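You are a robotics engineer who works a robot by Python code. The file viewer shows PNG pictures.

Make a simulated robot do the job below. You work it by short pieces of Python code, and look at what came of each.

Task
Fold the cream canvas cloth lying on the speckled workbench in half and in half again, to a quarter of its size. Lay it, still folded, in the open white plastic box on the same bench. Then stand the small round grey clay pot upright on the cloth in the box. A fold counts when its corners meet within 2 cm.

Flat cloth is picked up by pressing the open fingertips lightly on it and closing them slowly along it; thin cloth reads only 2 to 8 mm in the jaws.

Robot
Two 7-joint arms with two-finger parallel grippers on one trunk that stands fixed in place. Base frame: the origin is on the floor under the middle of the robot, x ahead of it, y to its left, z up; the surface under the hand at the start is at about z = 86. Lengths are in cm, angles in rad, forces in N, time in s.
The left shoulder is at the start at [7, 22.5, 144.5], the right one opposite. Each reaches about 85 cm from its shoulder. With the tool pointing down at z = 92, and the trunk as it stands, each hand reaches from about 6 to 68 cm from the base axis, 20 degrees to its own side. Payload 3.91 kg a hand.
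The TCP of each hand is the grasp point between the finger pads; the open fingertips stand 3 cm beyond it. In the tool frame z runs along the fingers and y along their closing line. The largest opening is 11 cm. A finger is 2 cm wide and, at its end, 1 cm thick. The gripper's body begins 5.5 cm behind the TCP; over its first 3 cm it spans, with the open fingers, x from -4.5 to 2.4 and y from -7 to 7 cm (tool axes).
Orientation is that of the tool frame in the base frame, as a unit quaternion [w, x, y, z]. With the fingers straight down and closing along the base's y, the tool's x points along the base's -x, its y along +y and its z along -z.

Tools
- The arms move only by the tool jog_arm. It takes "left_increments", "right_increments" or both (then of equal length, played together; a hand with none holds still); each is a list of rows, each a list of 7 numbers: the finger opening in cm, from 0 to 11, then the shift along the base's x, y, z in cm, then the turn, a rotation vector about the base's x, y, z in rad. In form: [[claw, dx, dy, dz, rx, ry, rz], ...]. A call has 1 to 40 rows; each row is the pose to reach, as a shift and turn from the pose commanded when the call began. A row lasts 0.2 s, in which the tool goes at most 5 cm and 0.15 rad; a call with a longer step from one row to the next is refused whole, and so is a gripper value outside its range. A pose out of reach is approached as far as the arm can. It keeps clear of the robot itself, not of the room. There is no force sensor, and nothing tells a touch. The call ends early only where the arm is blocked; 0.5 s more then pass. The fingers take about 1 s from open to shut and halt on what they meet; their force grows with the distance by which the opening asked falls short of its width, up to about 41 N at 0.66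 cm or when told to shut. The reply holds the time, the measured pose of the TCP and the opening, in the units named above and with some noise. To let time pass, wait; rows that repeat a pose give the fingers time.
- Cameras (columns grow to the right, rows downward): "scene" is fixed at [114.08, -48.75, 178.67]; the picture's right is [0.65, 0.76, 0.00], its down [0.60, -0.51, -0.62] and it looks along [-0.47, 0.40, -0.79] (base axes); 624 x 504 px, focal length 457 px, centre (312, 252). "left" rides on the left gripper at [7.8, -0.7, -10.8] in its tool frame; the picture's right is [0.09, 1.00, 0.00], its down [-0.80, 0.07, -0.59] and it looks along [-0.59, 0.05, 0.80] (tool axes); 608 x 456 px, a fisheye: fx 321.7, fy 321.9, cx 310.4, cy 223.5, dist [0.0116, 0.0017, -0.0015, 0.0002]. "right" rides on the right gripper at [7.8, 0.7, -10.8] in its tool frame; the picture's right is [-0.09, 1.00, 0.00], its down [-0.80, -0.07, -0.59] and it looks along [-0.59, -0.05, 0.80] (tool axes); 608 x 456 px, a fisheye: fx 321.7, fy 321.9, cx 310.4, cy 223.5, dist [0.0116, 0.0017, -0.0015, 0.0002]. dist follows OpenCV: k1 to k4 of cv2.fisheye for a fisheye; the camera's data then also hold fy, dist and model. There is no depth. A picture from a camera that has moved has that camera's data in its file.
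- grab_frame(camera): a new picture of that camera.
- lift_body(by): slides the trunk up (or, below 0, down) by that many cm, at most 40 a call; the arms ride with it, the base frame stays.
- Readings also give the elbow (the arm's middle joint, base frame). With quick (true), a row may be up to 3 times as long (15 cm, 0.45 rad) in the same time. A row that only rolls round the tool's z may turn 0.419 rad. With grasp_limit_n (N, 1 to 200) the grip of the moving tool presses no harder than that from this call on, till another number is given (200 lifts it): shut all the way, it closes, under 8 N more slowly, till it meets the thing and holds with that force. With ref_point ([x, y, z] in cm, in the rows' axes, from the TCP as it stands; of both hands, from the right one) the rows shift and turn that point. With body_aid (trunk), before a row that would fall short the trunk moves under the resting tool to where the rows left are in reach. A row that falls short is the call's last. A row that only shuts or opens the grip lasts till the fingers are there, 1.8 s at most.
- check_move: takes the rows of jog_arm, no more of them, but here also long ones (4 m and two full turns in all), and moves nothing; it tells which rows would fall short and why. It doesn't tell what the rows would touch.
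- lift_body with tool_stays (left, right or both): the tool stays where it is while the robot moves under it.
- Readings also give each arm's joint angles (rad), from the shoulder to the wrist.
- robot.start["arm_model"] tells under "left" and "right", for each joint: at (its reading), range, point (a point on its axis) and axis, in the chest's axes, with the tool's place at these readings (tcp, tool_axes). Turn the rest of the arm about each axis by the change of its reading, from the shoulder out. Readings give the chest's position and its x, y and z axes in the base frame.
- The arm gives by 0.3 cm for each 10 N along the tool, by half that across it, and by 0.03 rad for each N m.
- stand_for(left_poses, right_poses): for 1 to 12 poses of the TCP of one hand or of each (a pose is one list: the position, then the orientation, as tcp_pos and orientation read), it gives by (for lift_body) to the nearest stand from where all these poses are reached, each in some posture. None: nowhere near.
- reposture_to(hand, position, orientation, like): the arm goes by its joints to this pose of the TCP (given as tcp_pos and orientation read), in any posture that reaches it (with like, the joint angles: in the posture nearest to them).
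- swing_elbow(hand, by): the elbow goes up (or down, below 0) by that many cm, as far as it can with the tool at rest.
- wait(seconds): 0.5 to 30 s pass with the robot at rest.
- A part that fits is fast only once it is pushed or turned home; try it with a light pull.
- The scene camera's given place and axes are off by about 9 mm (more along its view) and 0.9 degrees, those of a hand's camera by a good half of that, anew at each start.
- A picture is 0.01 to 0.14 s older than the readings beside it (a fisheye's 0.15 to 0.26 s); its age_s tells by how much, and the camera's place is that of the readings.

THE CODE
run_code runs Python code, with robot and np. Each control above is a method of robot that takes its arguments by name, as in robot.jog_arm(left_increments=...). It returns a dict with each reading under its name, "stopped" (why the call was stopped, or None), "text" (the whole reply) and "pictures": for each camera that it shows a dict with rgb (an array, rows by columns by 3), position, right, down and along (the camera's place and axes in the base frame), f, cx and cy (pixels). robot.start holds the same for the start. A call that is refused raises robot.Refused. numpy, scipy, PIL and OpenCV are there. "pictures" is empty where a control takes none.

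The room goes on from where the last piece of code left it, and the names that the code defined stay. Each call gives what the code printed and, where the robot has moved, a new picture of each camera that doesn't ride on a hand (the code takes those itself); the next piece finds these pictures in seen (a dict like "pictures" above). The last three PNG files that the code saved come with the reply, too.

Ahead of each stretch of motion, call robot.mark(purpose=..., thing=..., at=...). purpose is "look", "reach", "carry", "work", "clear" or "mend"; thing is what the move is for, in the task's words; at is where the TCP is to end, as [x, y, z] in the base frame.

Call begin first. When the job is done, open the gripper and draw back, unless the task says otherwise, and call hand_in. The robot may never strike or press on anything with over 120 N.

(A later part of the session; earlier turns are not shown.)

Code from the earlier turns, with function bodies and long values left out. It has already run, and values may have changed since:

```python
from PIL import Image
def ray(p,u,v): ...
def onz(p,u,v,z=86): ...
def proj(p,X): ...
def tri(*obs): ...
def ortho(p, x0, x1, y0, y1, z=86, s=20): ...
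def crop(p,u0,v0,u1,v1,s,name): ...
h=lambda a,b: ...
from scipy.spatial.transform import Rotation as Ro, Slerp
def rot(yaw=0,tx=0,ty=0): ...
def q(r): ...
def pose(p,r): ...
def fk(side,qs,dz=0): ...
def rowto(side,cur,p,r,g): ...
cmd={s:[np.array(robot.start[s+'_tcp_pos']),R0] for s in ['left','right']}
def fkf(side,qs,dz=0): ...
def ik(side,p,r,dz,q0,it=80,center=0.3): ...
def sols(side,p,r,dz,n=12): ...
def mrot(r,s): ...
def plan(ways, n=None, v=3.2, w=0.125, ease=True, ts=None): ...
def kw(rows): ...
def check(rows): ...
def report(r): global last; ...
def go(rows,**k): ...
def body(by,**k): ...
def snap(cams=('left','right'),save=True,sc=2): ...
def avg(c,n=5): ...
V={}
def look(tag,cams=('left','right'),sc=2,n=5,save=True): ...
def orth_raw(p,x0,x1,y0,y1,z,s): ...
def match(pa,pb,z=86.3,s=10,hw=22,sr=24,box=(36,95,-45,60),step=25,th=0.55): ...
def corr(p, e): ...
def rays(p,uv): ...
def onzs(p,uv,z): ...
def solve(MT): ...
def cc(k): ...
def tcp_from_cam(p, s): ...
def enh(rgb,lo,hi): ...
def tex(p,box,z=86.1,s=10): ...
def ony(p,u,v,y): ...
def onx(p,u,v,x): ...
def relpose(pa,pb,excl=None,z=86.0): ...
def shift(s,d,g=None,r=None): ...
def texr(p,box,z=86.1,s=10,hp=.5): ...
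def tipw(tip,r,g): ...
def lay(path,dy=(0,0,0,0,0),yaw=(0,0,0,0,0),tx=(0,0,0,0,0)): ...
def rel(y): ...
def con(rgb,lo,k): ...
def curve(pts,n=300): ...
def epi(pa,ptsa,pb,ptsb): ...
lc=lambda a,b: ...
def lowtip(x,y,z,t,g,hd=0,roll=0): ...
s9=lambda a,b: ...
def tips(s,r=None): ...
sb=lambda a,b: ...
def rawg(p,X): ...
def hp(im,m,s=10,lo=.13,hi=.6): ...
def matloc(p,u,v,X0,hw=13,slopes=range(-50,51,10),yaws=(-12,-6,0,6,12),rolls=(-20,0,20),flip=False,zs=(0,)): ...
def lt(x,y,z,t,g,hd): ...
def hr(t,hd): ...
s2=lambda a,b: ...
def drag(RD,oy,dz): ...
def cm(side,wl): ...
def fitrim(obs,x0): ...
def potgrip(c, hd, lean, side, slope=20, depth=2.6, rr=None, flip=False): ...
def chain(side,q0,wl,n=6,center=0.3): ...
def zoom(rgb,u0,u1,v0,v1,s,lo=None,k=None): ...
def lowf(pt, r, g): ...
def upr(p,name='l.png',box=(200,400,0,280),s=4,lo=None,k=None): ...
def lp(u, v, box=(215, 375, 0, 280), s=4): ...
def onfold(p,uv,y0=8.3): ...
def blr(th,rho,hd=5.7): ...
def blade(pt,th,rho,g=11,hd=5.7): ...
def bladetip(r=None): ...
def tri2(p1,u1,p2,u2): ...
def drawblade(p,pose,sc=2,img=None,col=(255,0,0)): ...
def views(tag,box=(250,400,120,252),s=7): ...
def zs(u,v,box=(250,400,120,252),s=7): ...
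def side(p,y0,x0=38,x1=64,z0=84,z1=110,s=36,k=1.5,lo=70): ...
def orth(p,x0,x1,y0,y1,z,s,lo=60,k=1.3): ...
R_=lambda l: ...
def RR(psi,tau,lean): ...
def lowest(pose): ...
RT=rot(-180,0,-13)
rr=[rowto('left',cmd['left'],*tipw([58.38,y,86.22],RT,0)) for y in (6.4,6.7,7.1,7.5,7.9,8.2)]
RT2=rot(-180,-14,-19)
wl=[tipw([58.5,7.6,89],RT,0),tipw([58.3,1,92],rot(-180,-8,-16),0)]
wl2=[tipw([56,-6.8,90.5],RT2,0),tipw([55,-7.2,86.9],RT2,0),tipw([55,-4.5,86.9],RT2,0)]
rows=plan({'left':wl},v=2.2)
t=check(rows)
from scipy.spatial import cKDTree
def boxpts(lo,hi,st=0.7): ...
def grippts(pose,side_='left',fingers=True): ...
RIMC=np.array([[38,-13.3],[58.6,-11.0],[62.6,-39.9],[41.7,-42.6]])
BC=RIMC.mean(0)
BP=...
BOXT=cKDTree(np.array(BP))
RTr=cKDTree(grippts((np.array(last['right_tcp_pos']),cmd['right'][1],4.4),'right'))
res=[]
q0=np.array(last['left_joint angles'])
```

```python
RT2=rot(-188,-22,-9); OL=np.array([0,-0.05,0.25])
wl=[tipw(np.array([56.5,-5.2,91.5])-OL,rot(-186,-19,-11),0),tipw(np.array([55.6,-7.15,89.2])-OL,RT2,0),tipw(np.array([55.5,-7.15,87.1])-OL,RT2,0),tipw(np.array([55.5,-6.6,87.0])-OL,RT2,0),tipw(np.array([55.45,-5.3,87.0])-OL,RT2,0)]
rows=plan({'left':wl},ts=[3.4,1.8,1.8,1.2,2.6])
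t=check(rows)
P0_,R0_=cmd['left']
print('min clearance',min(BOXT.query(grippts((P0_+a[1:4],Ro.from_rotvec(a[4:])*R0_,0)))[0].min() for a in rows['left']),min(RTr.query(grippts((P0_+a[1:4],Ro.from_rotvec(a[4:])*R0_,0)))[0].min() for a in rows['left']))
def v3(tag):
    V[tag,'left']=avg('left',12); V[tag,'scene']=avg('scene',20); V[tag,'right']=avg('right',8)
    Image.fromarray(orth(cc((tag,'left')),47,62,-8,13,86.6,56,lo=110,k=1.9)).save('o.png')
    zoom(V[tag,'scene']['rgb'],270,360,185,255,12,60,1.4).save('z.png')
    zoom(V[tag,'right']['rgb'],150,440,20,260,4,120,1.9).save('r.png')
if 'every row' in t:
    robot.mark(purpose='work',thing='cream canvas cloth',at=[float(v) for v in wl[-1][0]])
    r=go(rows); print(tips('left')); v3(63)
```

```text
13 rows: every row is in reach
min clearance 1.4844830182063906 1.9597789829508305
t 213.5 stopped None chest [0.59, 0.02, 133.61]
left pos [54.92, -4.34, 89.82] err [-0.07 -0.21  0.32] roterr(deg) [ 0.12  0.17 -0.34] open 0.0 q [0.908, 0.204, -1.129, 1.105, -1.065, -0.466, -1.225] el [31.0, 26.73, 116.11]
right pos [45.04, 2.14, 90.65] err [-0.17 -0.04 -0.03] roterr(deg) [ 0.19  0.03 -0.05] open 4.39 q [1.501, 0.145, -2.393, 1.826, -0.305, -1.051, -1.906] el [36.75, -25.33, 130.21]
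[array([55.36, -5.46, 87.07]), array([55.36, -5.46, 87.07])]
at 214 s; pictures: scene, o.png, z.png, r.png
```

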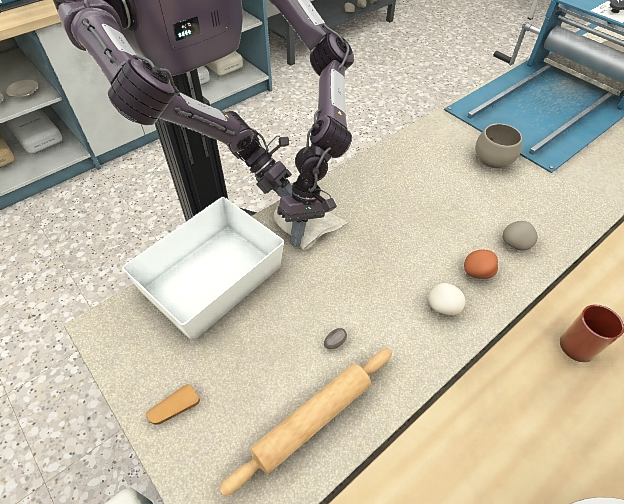

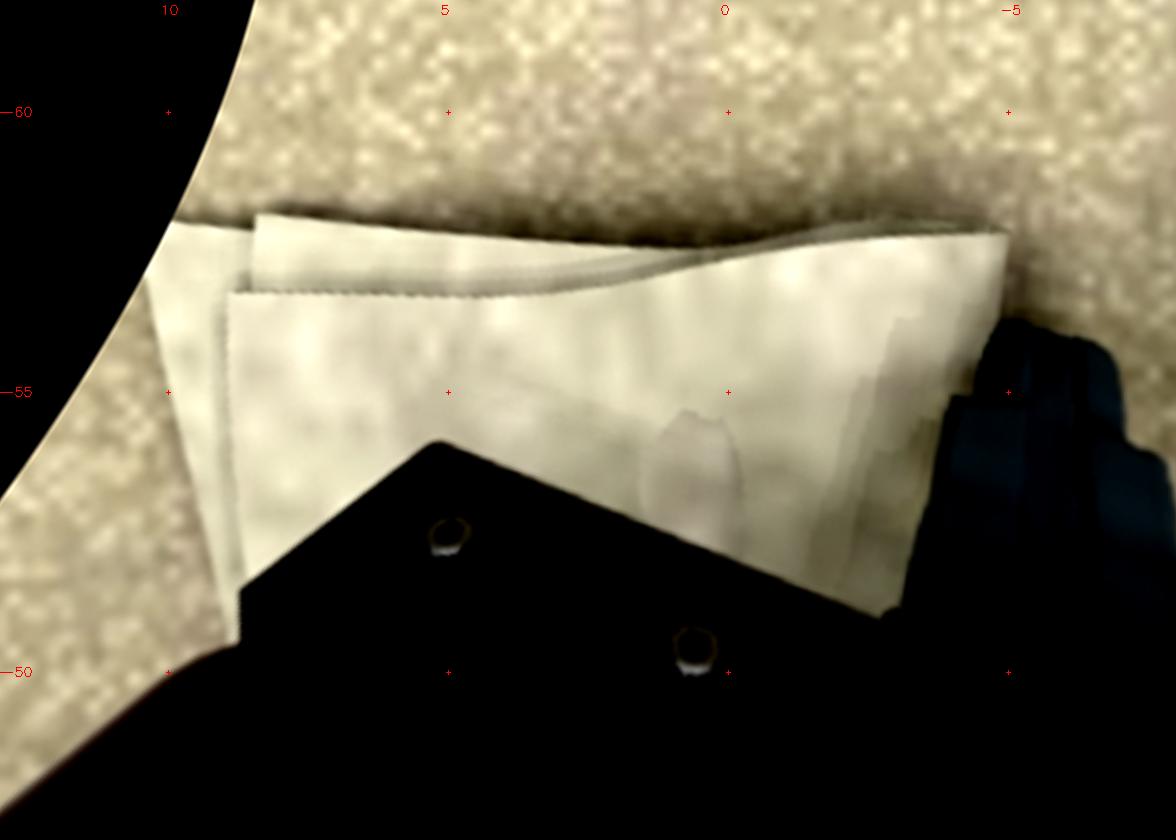

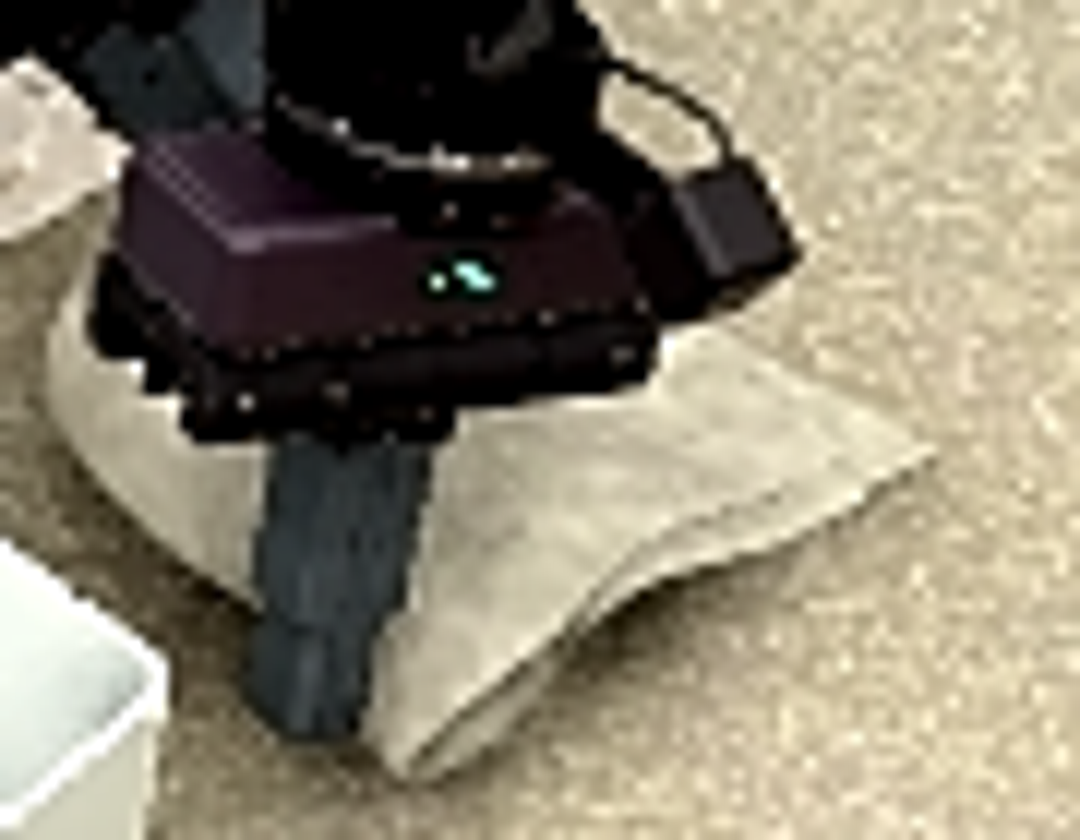

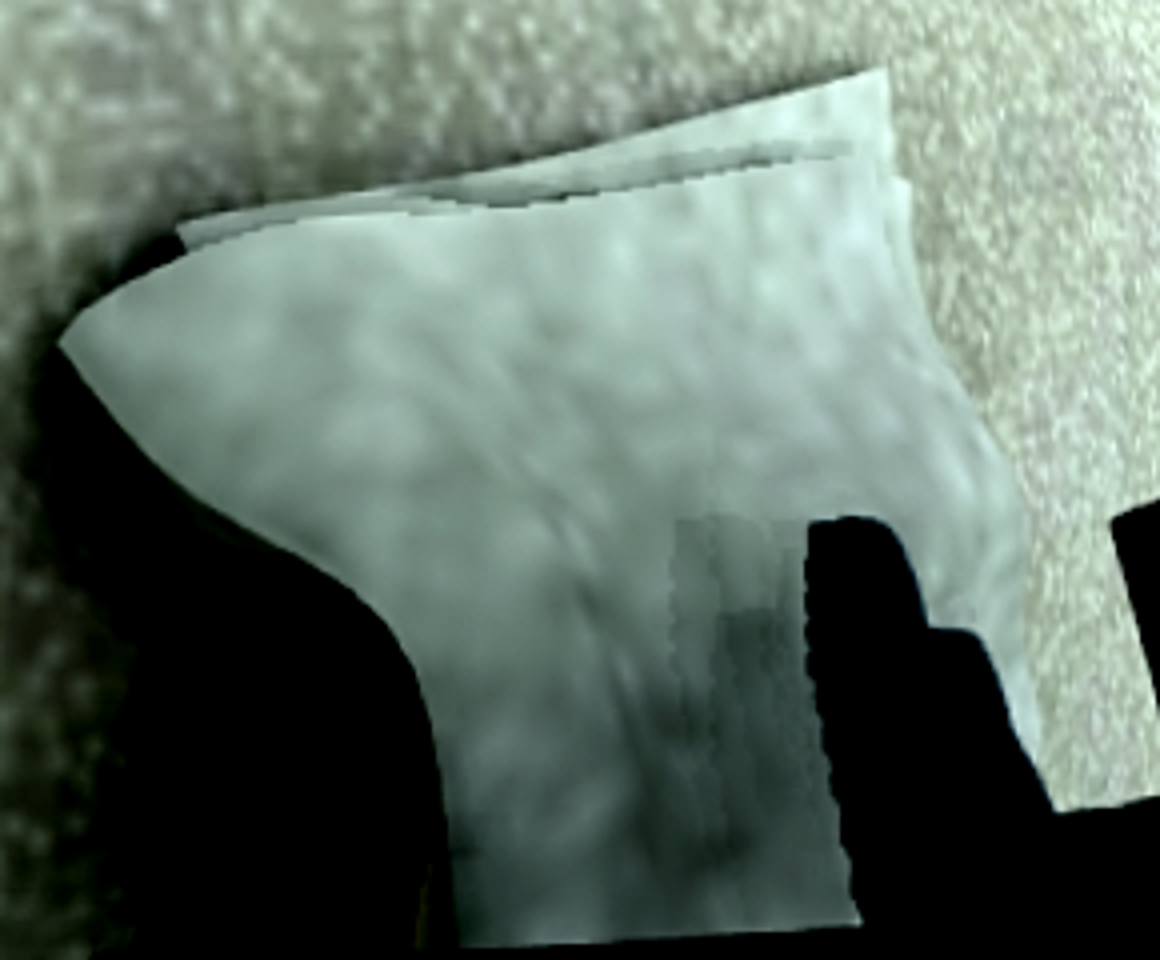

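```python
rr=[rowto('left',cmd['left'],*tipw(np.array([55.45,y,z])-OL,RT2,0)) for y,z in ((-4.9,87.1),(-4.45,87.25),(-4.0,87.35))]
r=go({'left':np.array(rr,float)}); print(tips('left')); v3(64)
```

```text
t 214.5 stopped None chest [0.59, 0.04, 133.61]
left pos [55.01, -2.9, 90.15] err [ 0.02 -0.07  0.3 ] roterr(deg) [ 0.1   0.08 -0.21] open 0.0 q [0.906, 0.243, -1.119, 1.141, -1.082, -0.457, -1.222] el [30.97, 28.06, 115.85]
right pos [45.04, 2.15, 90.65] err [-0.17 -0.03 -0.03] roterr(deg) [ 0.19  0.03 -0.05] open 4.39 q [1.501, 0.145, -2.393, 1.827, -0.305, -1.051, -1.906] el [36.75, -25.33, 130.21]
[array([55.46, -4.02, 87.4 ]), array([55.46, -4.02, 87.4 ])]
at 215 s; pictures: scene, o.png, z.png, r.png
```

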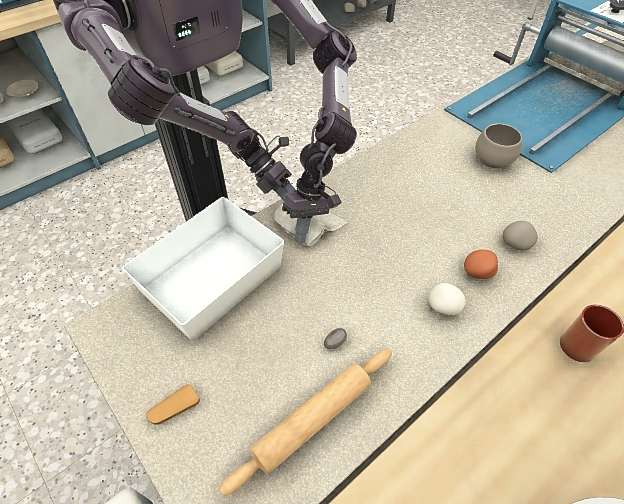

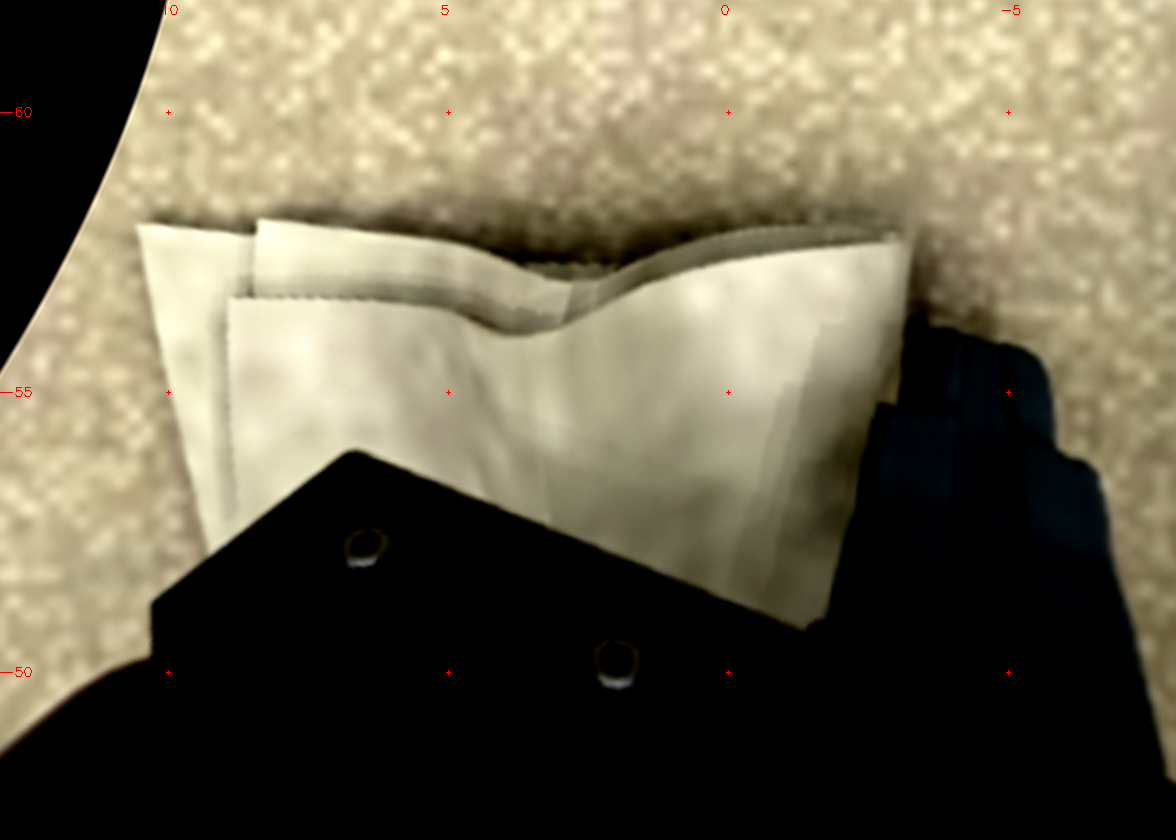

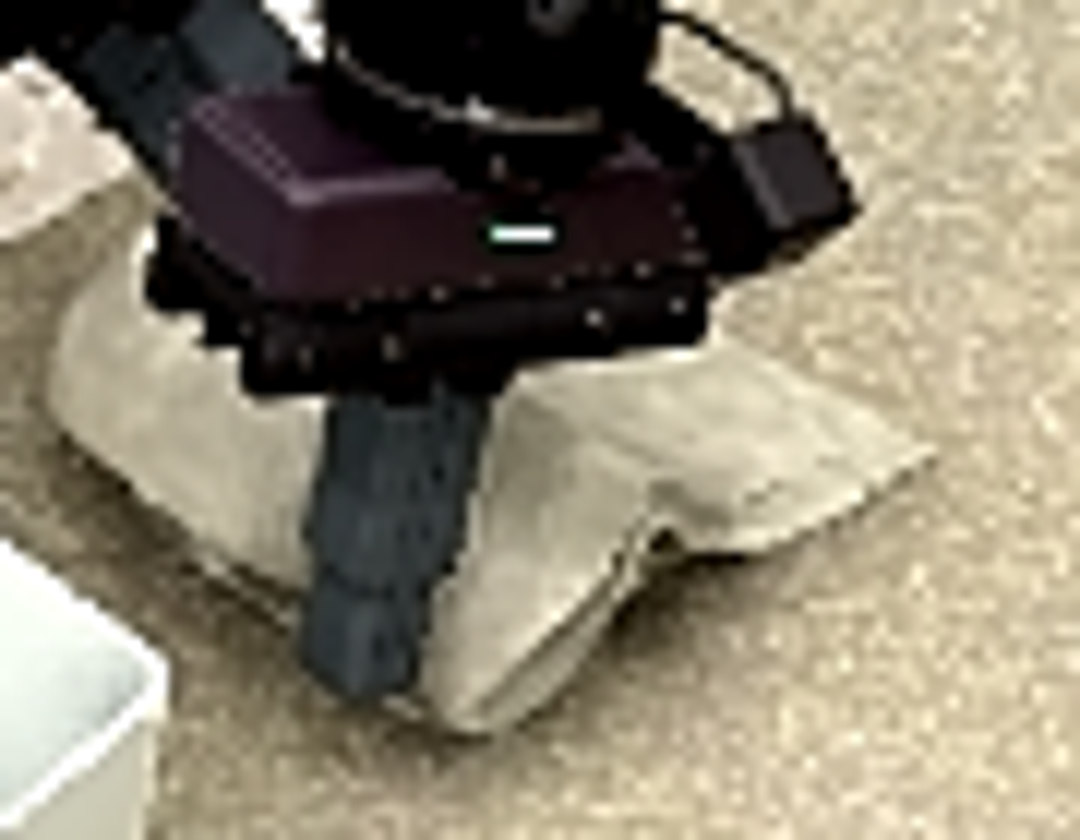

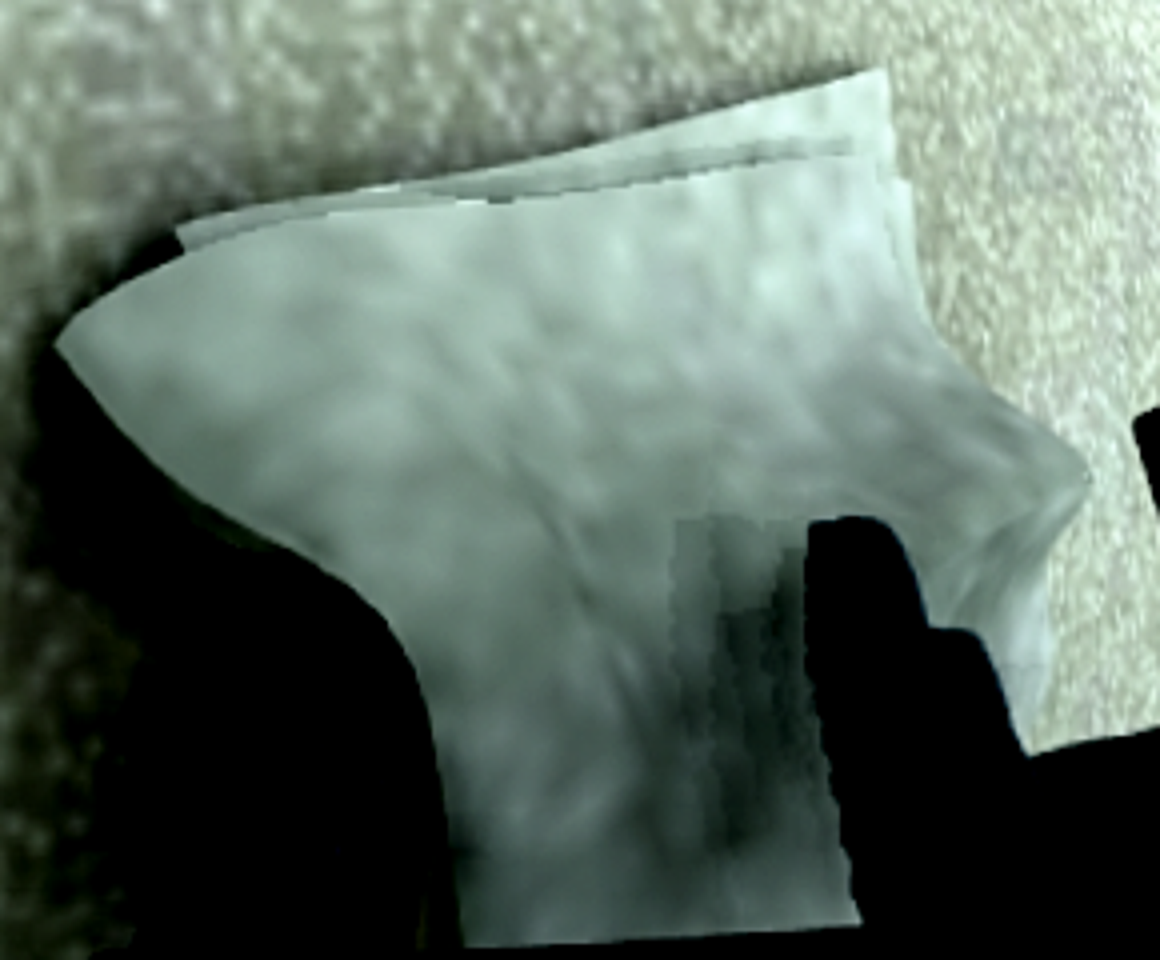

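```python
def pinpose(px,py,pz,g,tilt,lean=13):
    # (px,py,pz): near, inner bottom corner of the +y finger
    r_=rot(-180,-tilt,-lean); yv=r_.apply([0,1,0]); sg=1 if yv[1]>0 else -1
    return (np.array([px,py,pz])-r_.apply([-1,sg*g/2,3]),r_,g)
def fcorners(side_='left'):
    R_=mrot(last,side_); P_=np.array(last[side_+'_tcp_pos']); g=last[side_+'_opening']
    return sorted([P_+R_.apply([-1,s_*(g/2+e),3]) for s_ in(-1,1) for e in(0,.55)],key=lambda a:a[1])
OL=np.array([0,-0.1,0.25])
wl=[tipw([55.8,-4.6,90.5],rot(-186,-19,-10),0.5),tipw([57.5,2.5,92],rot(-182,-13,-12),2.2),pinpose(57.4,9.7,88.6,2.6,9),pinpose(57.4,9.85,86.9,2.6,9)]
rows=plan({'left':wl},ts=[1.8,3,3.2,1.8])
t=check(rows)
if 'every row' in t:
    robot.mark(purpose='mend',thing='cream canvas cloth',at=[float(v) for v in wl[-1][0]])
    r=go(rows); print(fcorners()); v3(65)
```

```text
12 rows: every row is in reach
t 217.2 stopped None chest [0.71, -0.01, 133.52]
left pos [57.6, 9.25, 90.41] err [-0.08  0.2   0.2 ] roterr(deg) [ 0.03 -0.11  0.01] open 2.52 q [0.925, 0.422, -1.093, 1.222, -1.175, -0.588, -1.124] el [30.1, 33.17, 117.36]
right pos [45.04, 2.18, 90.65] err [-0.17  0.   -0.03] roterr(deg) [ 0.19  0.03 -0.05] open 4.39 q [1.503, 0.147, -2.391, 1.829, -0.307, -1.051, -1.906] el [36.63, -25.27, 130.12]
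[array([57.27,  6.98, 87.58]), array([57.28,  7.52, 87.49]), array([57.33, 10.01, 87.1 ]), array([57.34, 10.56, 87.02])]
at 217 s; pictures: scene, o.png, z.png, r.png
```

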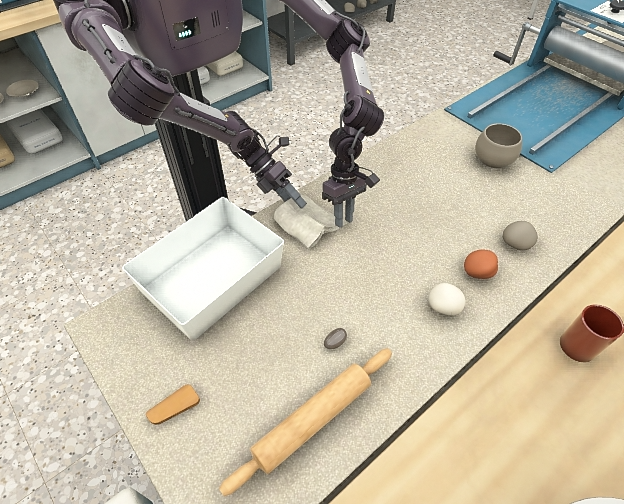

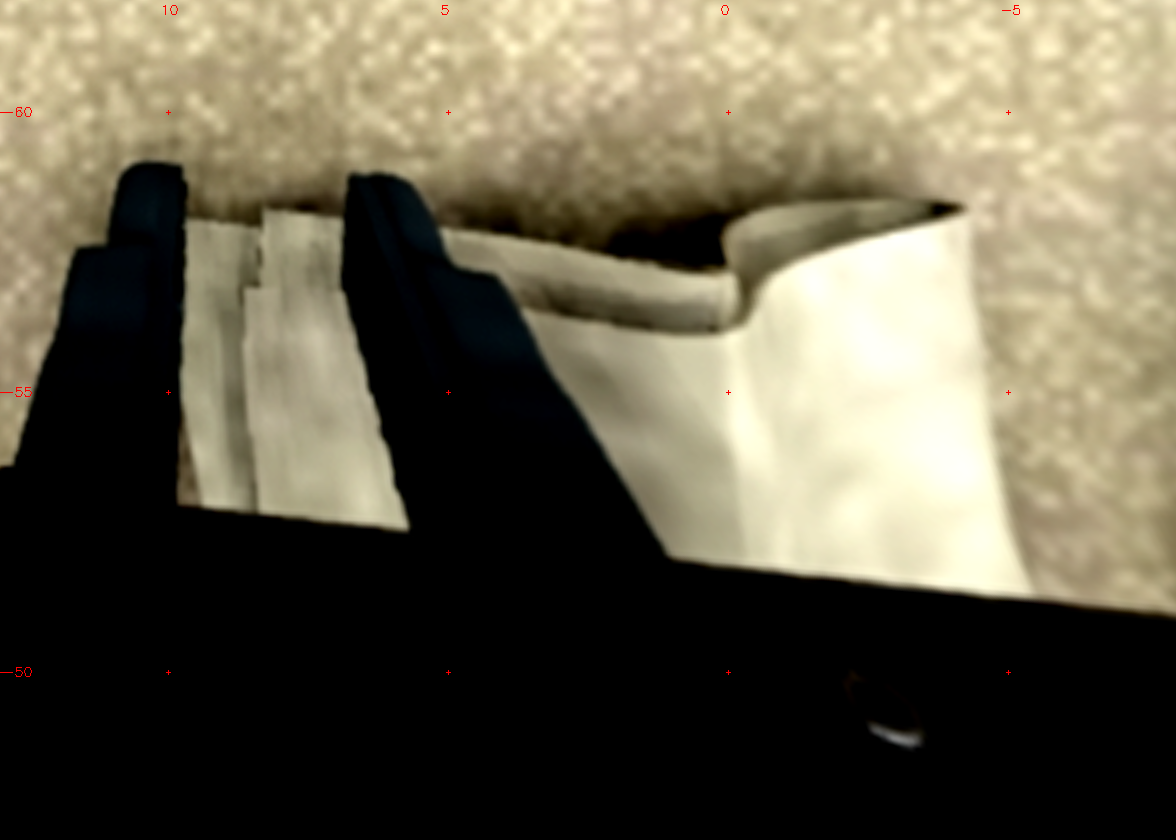

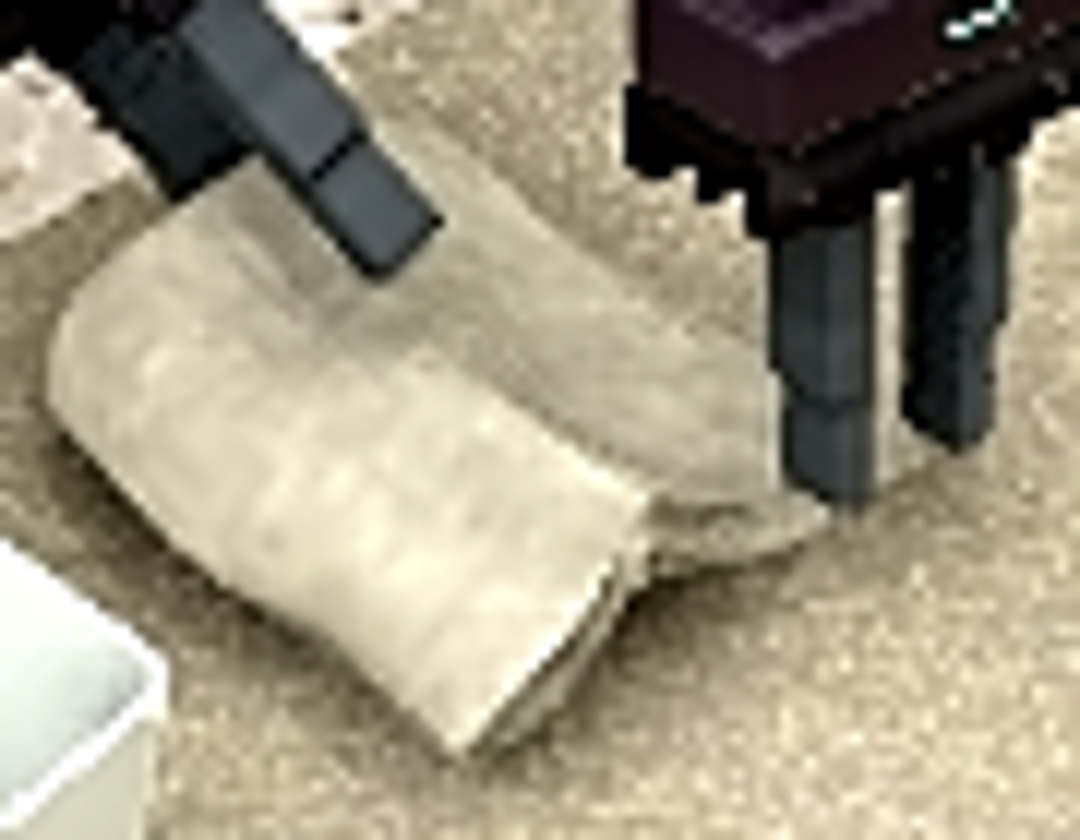

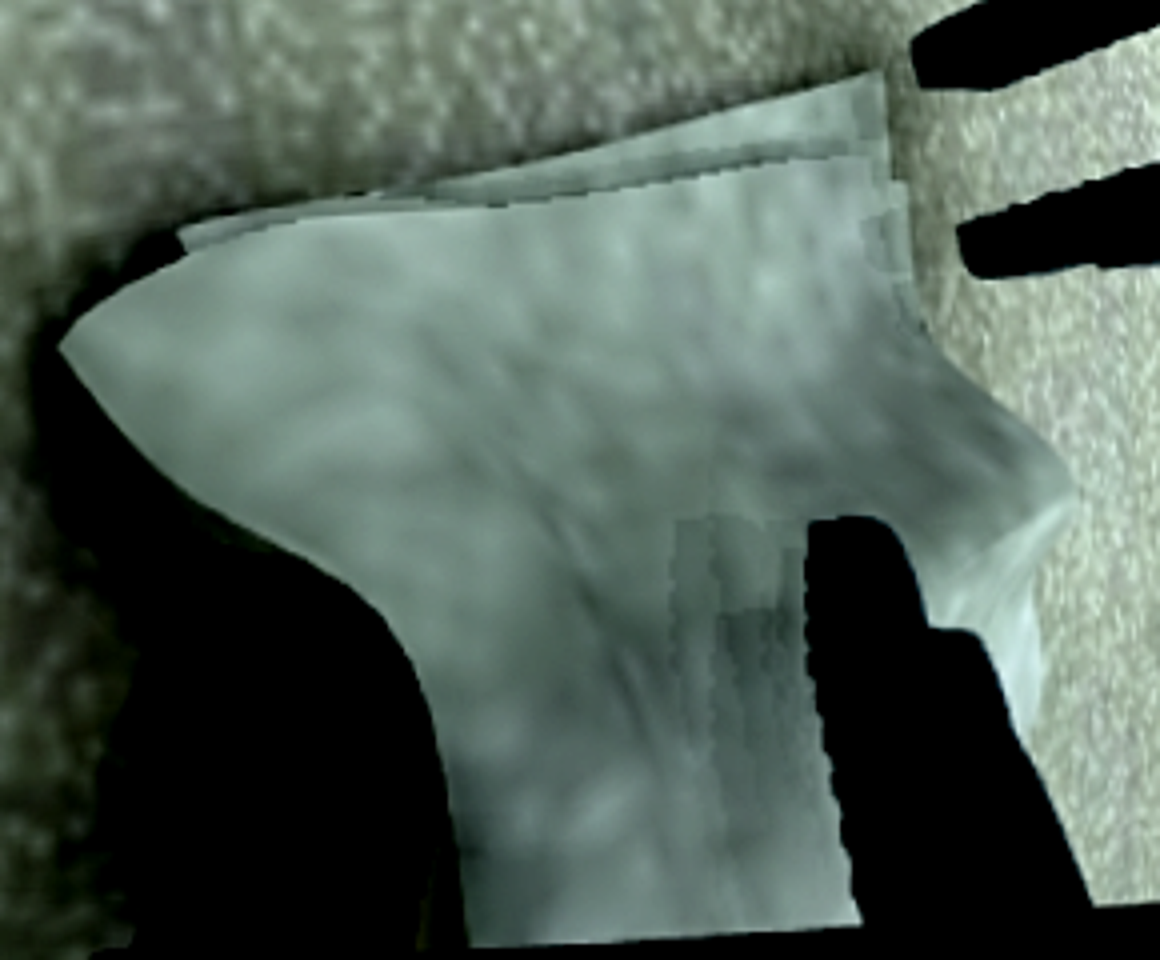

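```python
robot.mark(purpose='work',thing='cream canvas cloth',at=[57.6,8.8,89.4])
rr=[rowto('left',cmd['left'],*pinpose(57.45,9.58,z,2.6,9)) for z in (86.4,86.05,85.85,85.8)]
r=go({'left':np.array(rr,float)}); print(fcorners())
V[66,'right']=avg('right',8); zoom(V[66,'right']['rgb'],330,420,20,100,12,60,1.4).save('r.png')
```

```text
t 218.2 stopped None chest [0.43, 0.13, 133.5]
left pos [57.56, 8.91, 89.54] err [-0.17  0.13  0.43] roterr(deg) [ 0.36 -0.2   0.17] open 2.52 q [0.92, 0.405, -1.107, 1.194, -1.143, -0.592, -1.143] el [30.26, 32.7, 116.89]
right pos [45.0, 2.2, 90.67] err [-0.21  0.02 -0.01] roterr(deg) [ 0.19  0.03 -0.05] open 4.39 q [1.503, 0.145, -2.391, 1.827, -0.307, -1.051, -1.906] el [36.63, -25.27, 130.12]
[array([57.24,  6.66, 86.69]), array([57.25,  7.2 , 86.61]), array([57.29,  9.69, 86.24]), array([57.3 , 10.24, 86.16])]
at 218 s; pictures: scene, r.png
```

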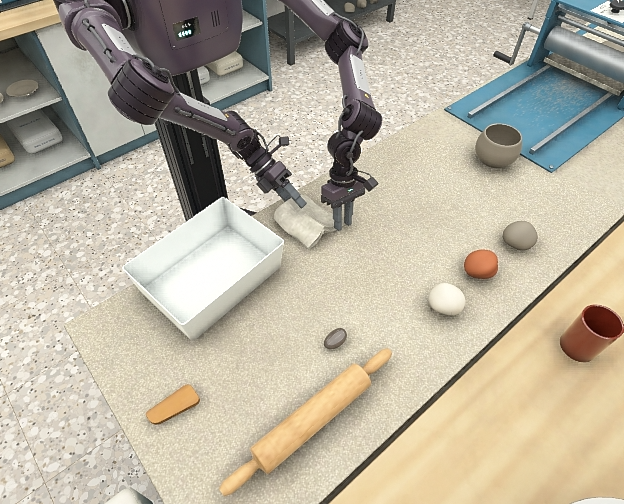

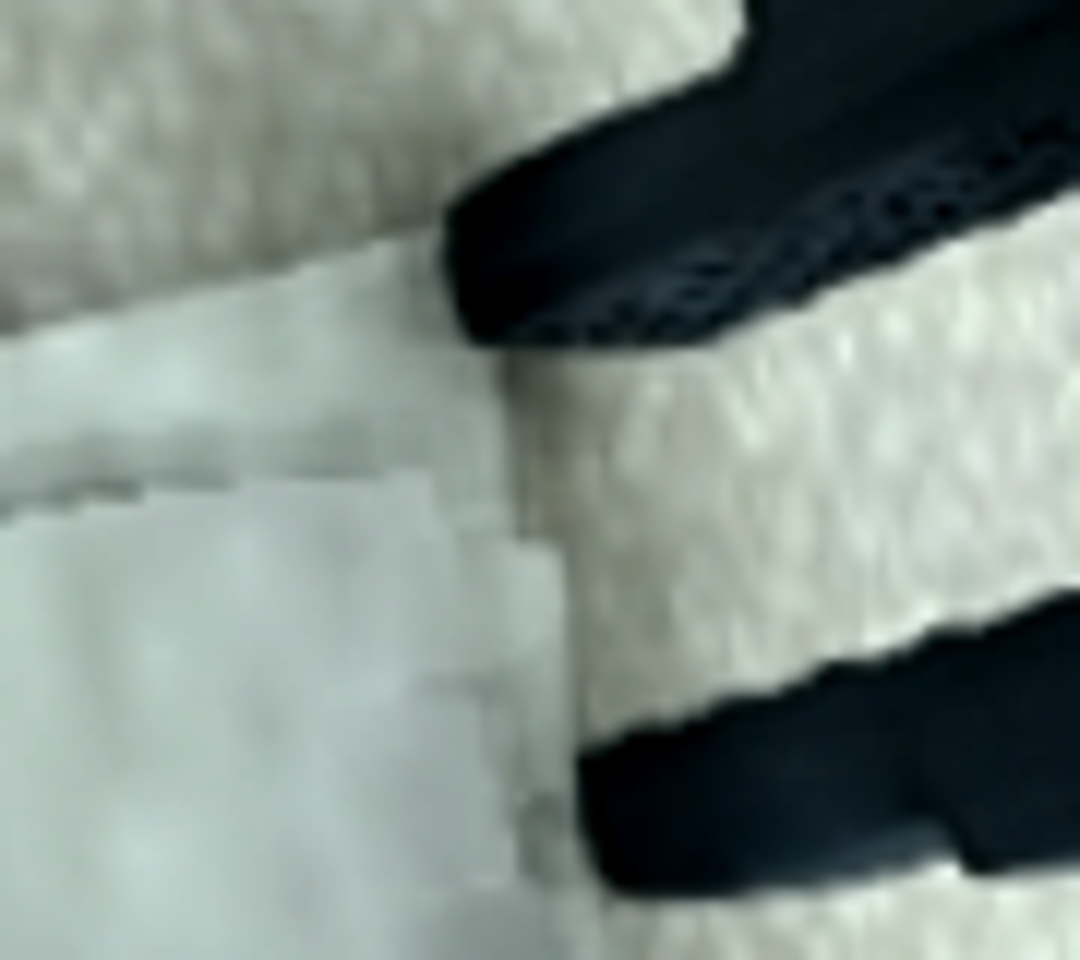

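```python
def pp(g,gc=None):
    tl=np.degrees(np.arcsin(0.13/(g+0.55)))+0.35
    P_,r_,_=pinpose(57.5,9.6,85.70+0.55*np.sin(np.radians(tl)),g,tl); return (P_,r_,gc if gc is not None else g)
rr=[rowto('left',cmd['left'],*pinpose(57.48,9.59,85.76,2.6,6)),rowto('left',cmd['left'],*pp(2.6))]
for g,gc in ((2.55,2.25),(2.25,1.85),(1.85,1.45),(1.45,1.05),(1.05,1.05)): rr.append(rowto('left',cmd['left'],*pp(g,gc)))
r=go({'left':np.array(rr,float)}); print(fcorners()); v3(67)
zoom(V[67,'right']['rgb'],310,420,20,120,10,60,1.4).save('r.png')
```

```text
t 220.5 stopped None chest [0.68, 0.06, 133.44]
left pos [57.79, 9.28, 89.4] err [-0.01 -0.07  0.47] roterr(deg) [-0.03 -0.11 -0.11] open 1.35 q [0.941, 0.38, -1.131, 1.169, -1.175, -0.641, -1.119] el [30.42, 32.06, 117.58]
right pos [45.01, 2.16, 90.67] err [-0.2  -0.02 -0.01] roterr(deg) [0.19 0.09 0.14] open 4.39 q [1.503, 0.145, -2.391, 1.829, -0.307, -1.051, -1.906] el [36.63, -25.27, 130.12]
[array([57.48,  7.79, 86.37]), array([57.49,  8.34, 86.32]), array([57.5 ,  9.68, 86.2 ]), array([57.51, 10.23, 86.16])]
at 221 s; pictures: scene, o.png, z.png, r.png
```

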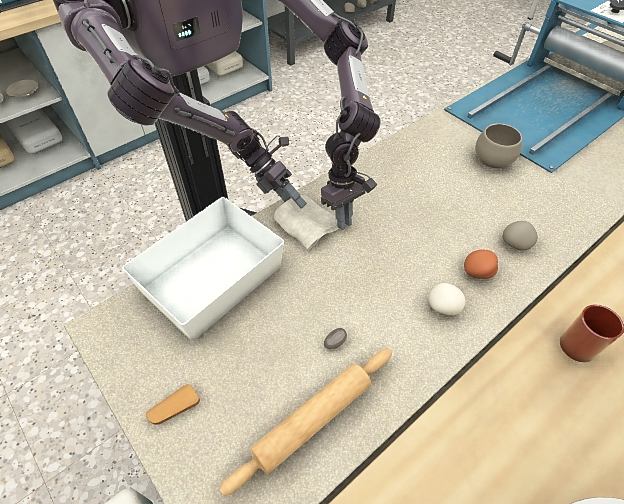

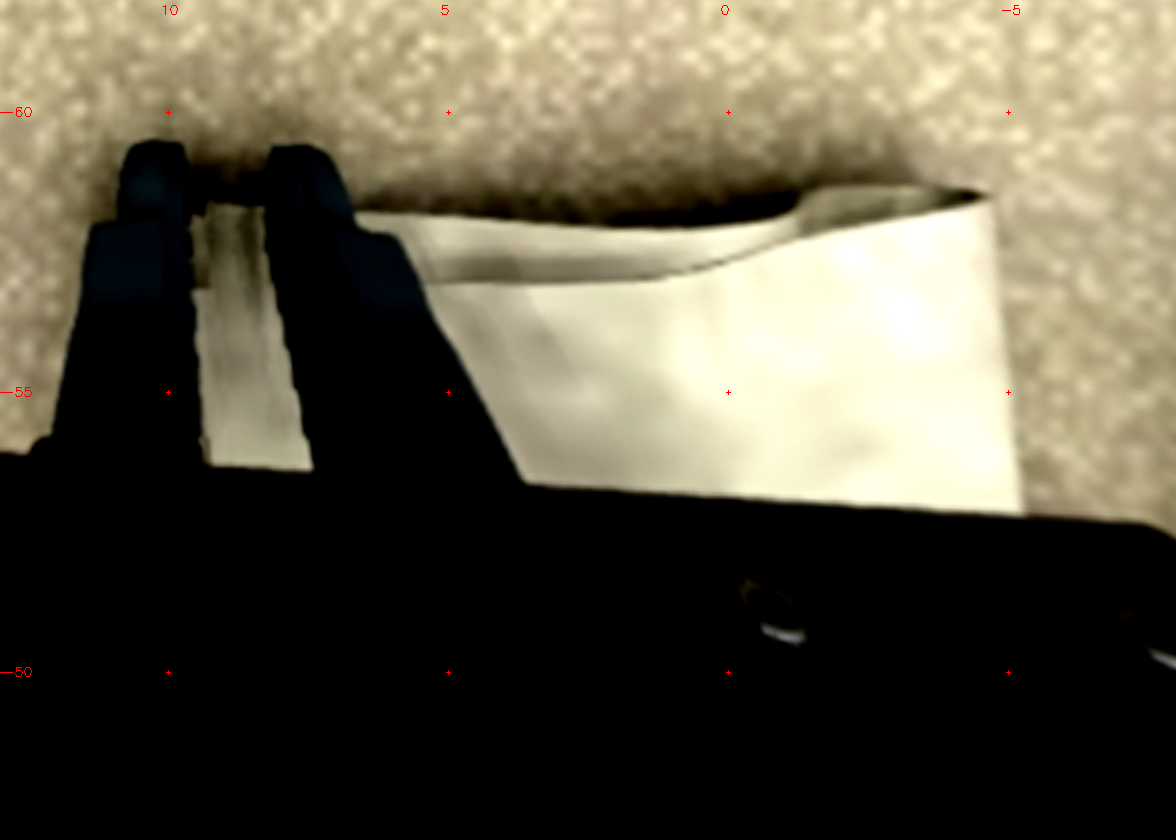

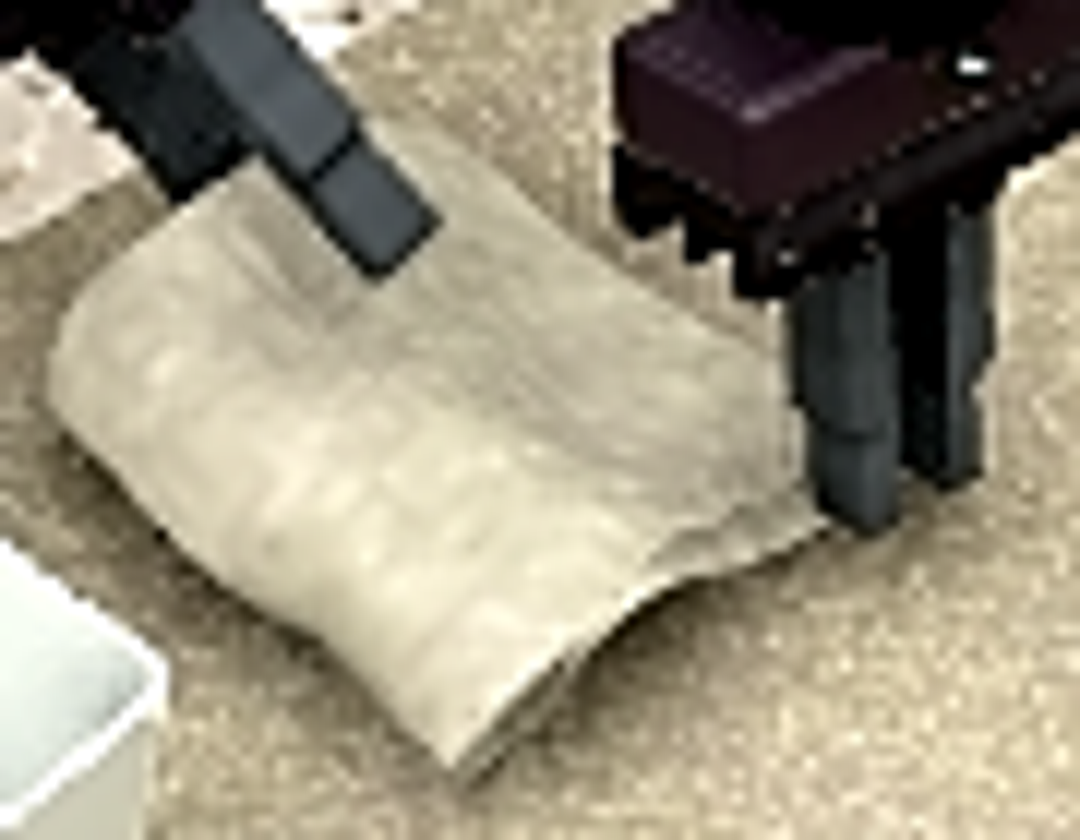

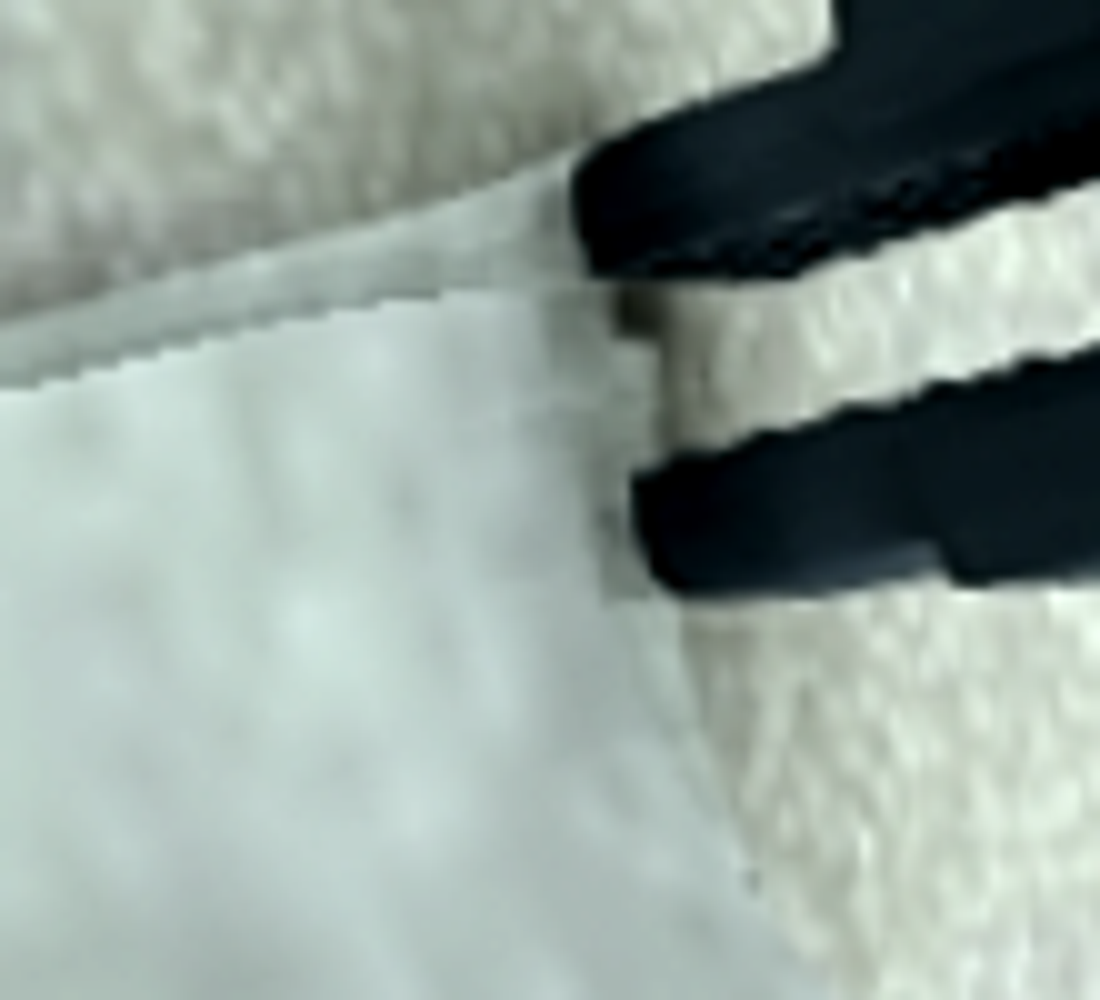

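```python
rr=[rowto('left',cmd['left'],*pp(1.05,0.7))]
r=go({'left':np.array(rr,float)}); print(fcorners())
P_,r_,_=pp(1.05)
wl=[(P_+[0,0,1.6],r_,0.7),tipw([58.6,13.5,92.5],rot(-180,-7,-13),2.5)]
robot.mark(purpose='clear',thing='cream canvas cloth',at=[float(v) for v in wl[-1][0]])
r=go(plan({'left':wl},ts=[1.8,3])); v3(68)
```

```text
t 221.5 stopped None chest [0.7, 0.08, 133.43]
left pos [57.79, 9.41, 89.28] err [-0.01  0.06  0.35] roterr(deg) [0.07 0.02 0.01] open 0.66 q [0.941, 0.382, -1.131, 1.169, -1.176, -0.641, -1.117] el [30.42, 32.06, 117.58]
right pos [45.03, 2.15, 90.66] err [-0.18 -0.03 -0.02] roterr(deg) [ 0.11  0.1  -0.07] open 4.39 q [1.503, 0.147, -2.391, 1.829, -0.307, -1.051, -1.906] el [36.63, -25.27, 130.12]
[array([57.48,  8.27, 86.22]), array([57.49,  8.82, 86.17]), array([57.49,  9.47, 86.12]), array([57.5 , 10.02, 86.07])]
t 223.8 stopped None chest [0.55, 0.13, 133.48]
left pos [57.93, 13.81, 95.55] err [ 0.   -0.05  0.15] roterr(deg) [-0.02  0.37  0.09] open 2.76 q [0.986, 0.52, -1.033, 1.319, -1.347, -0.569, -1.044] el [29.71, 35.77, 119.58]
right pos [45.04, 2.19, 90.65] err [-0.17  0.01 -0.03] roterr(deg) [ 0.11  0.1  -0.07] open 4.39 q [1.503, 0.147, -2.391, 1.829, -0.307, -1.051, -1.906] el [36.63, -25.27, 130.12]
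at 224 s; pictures: scene, o.png, z.png, r.png
```

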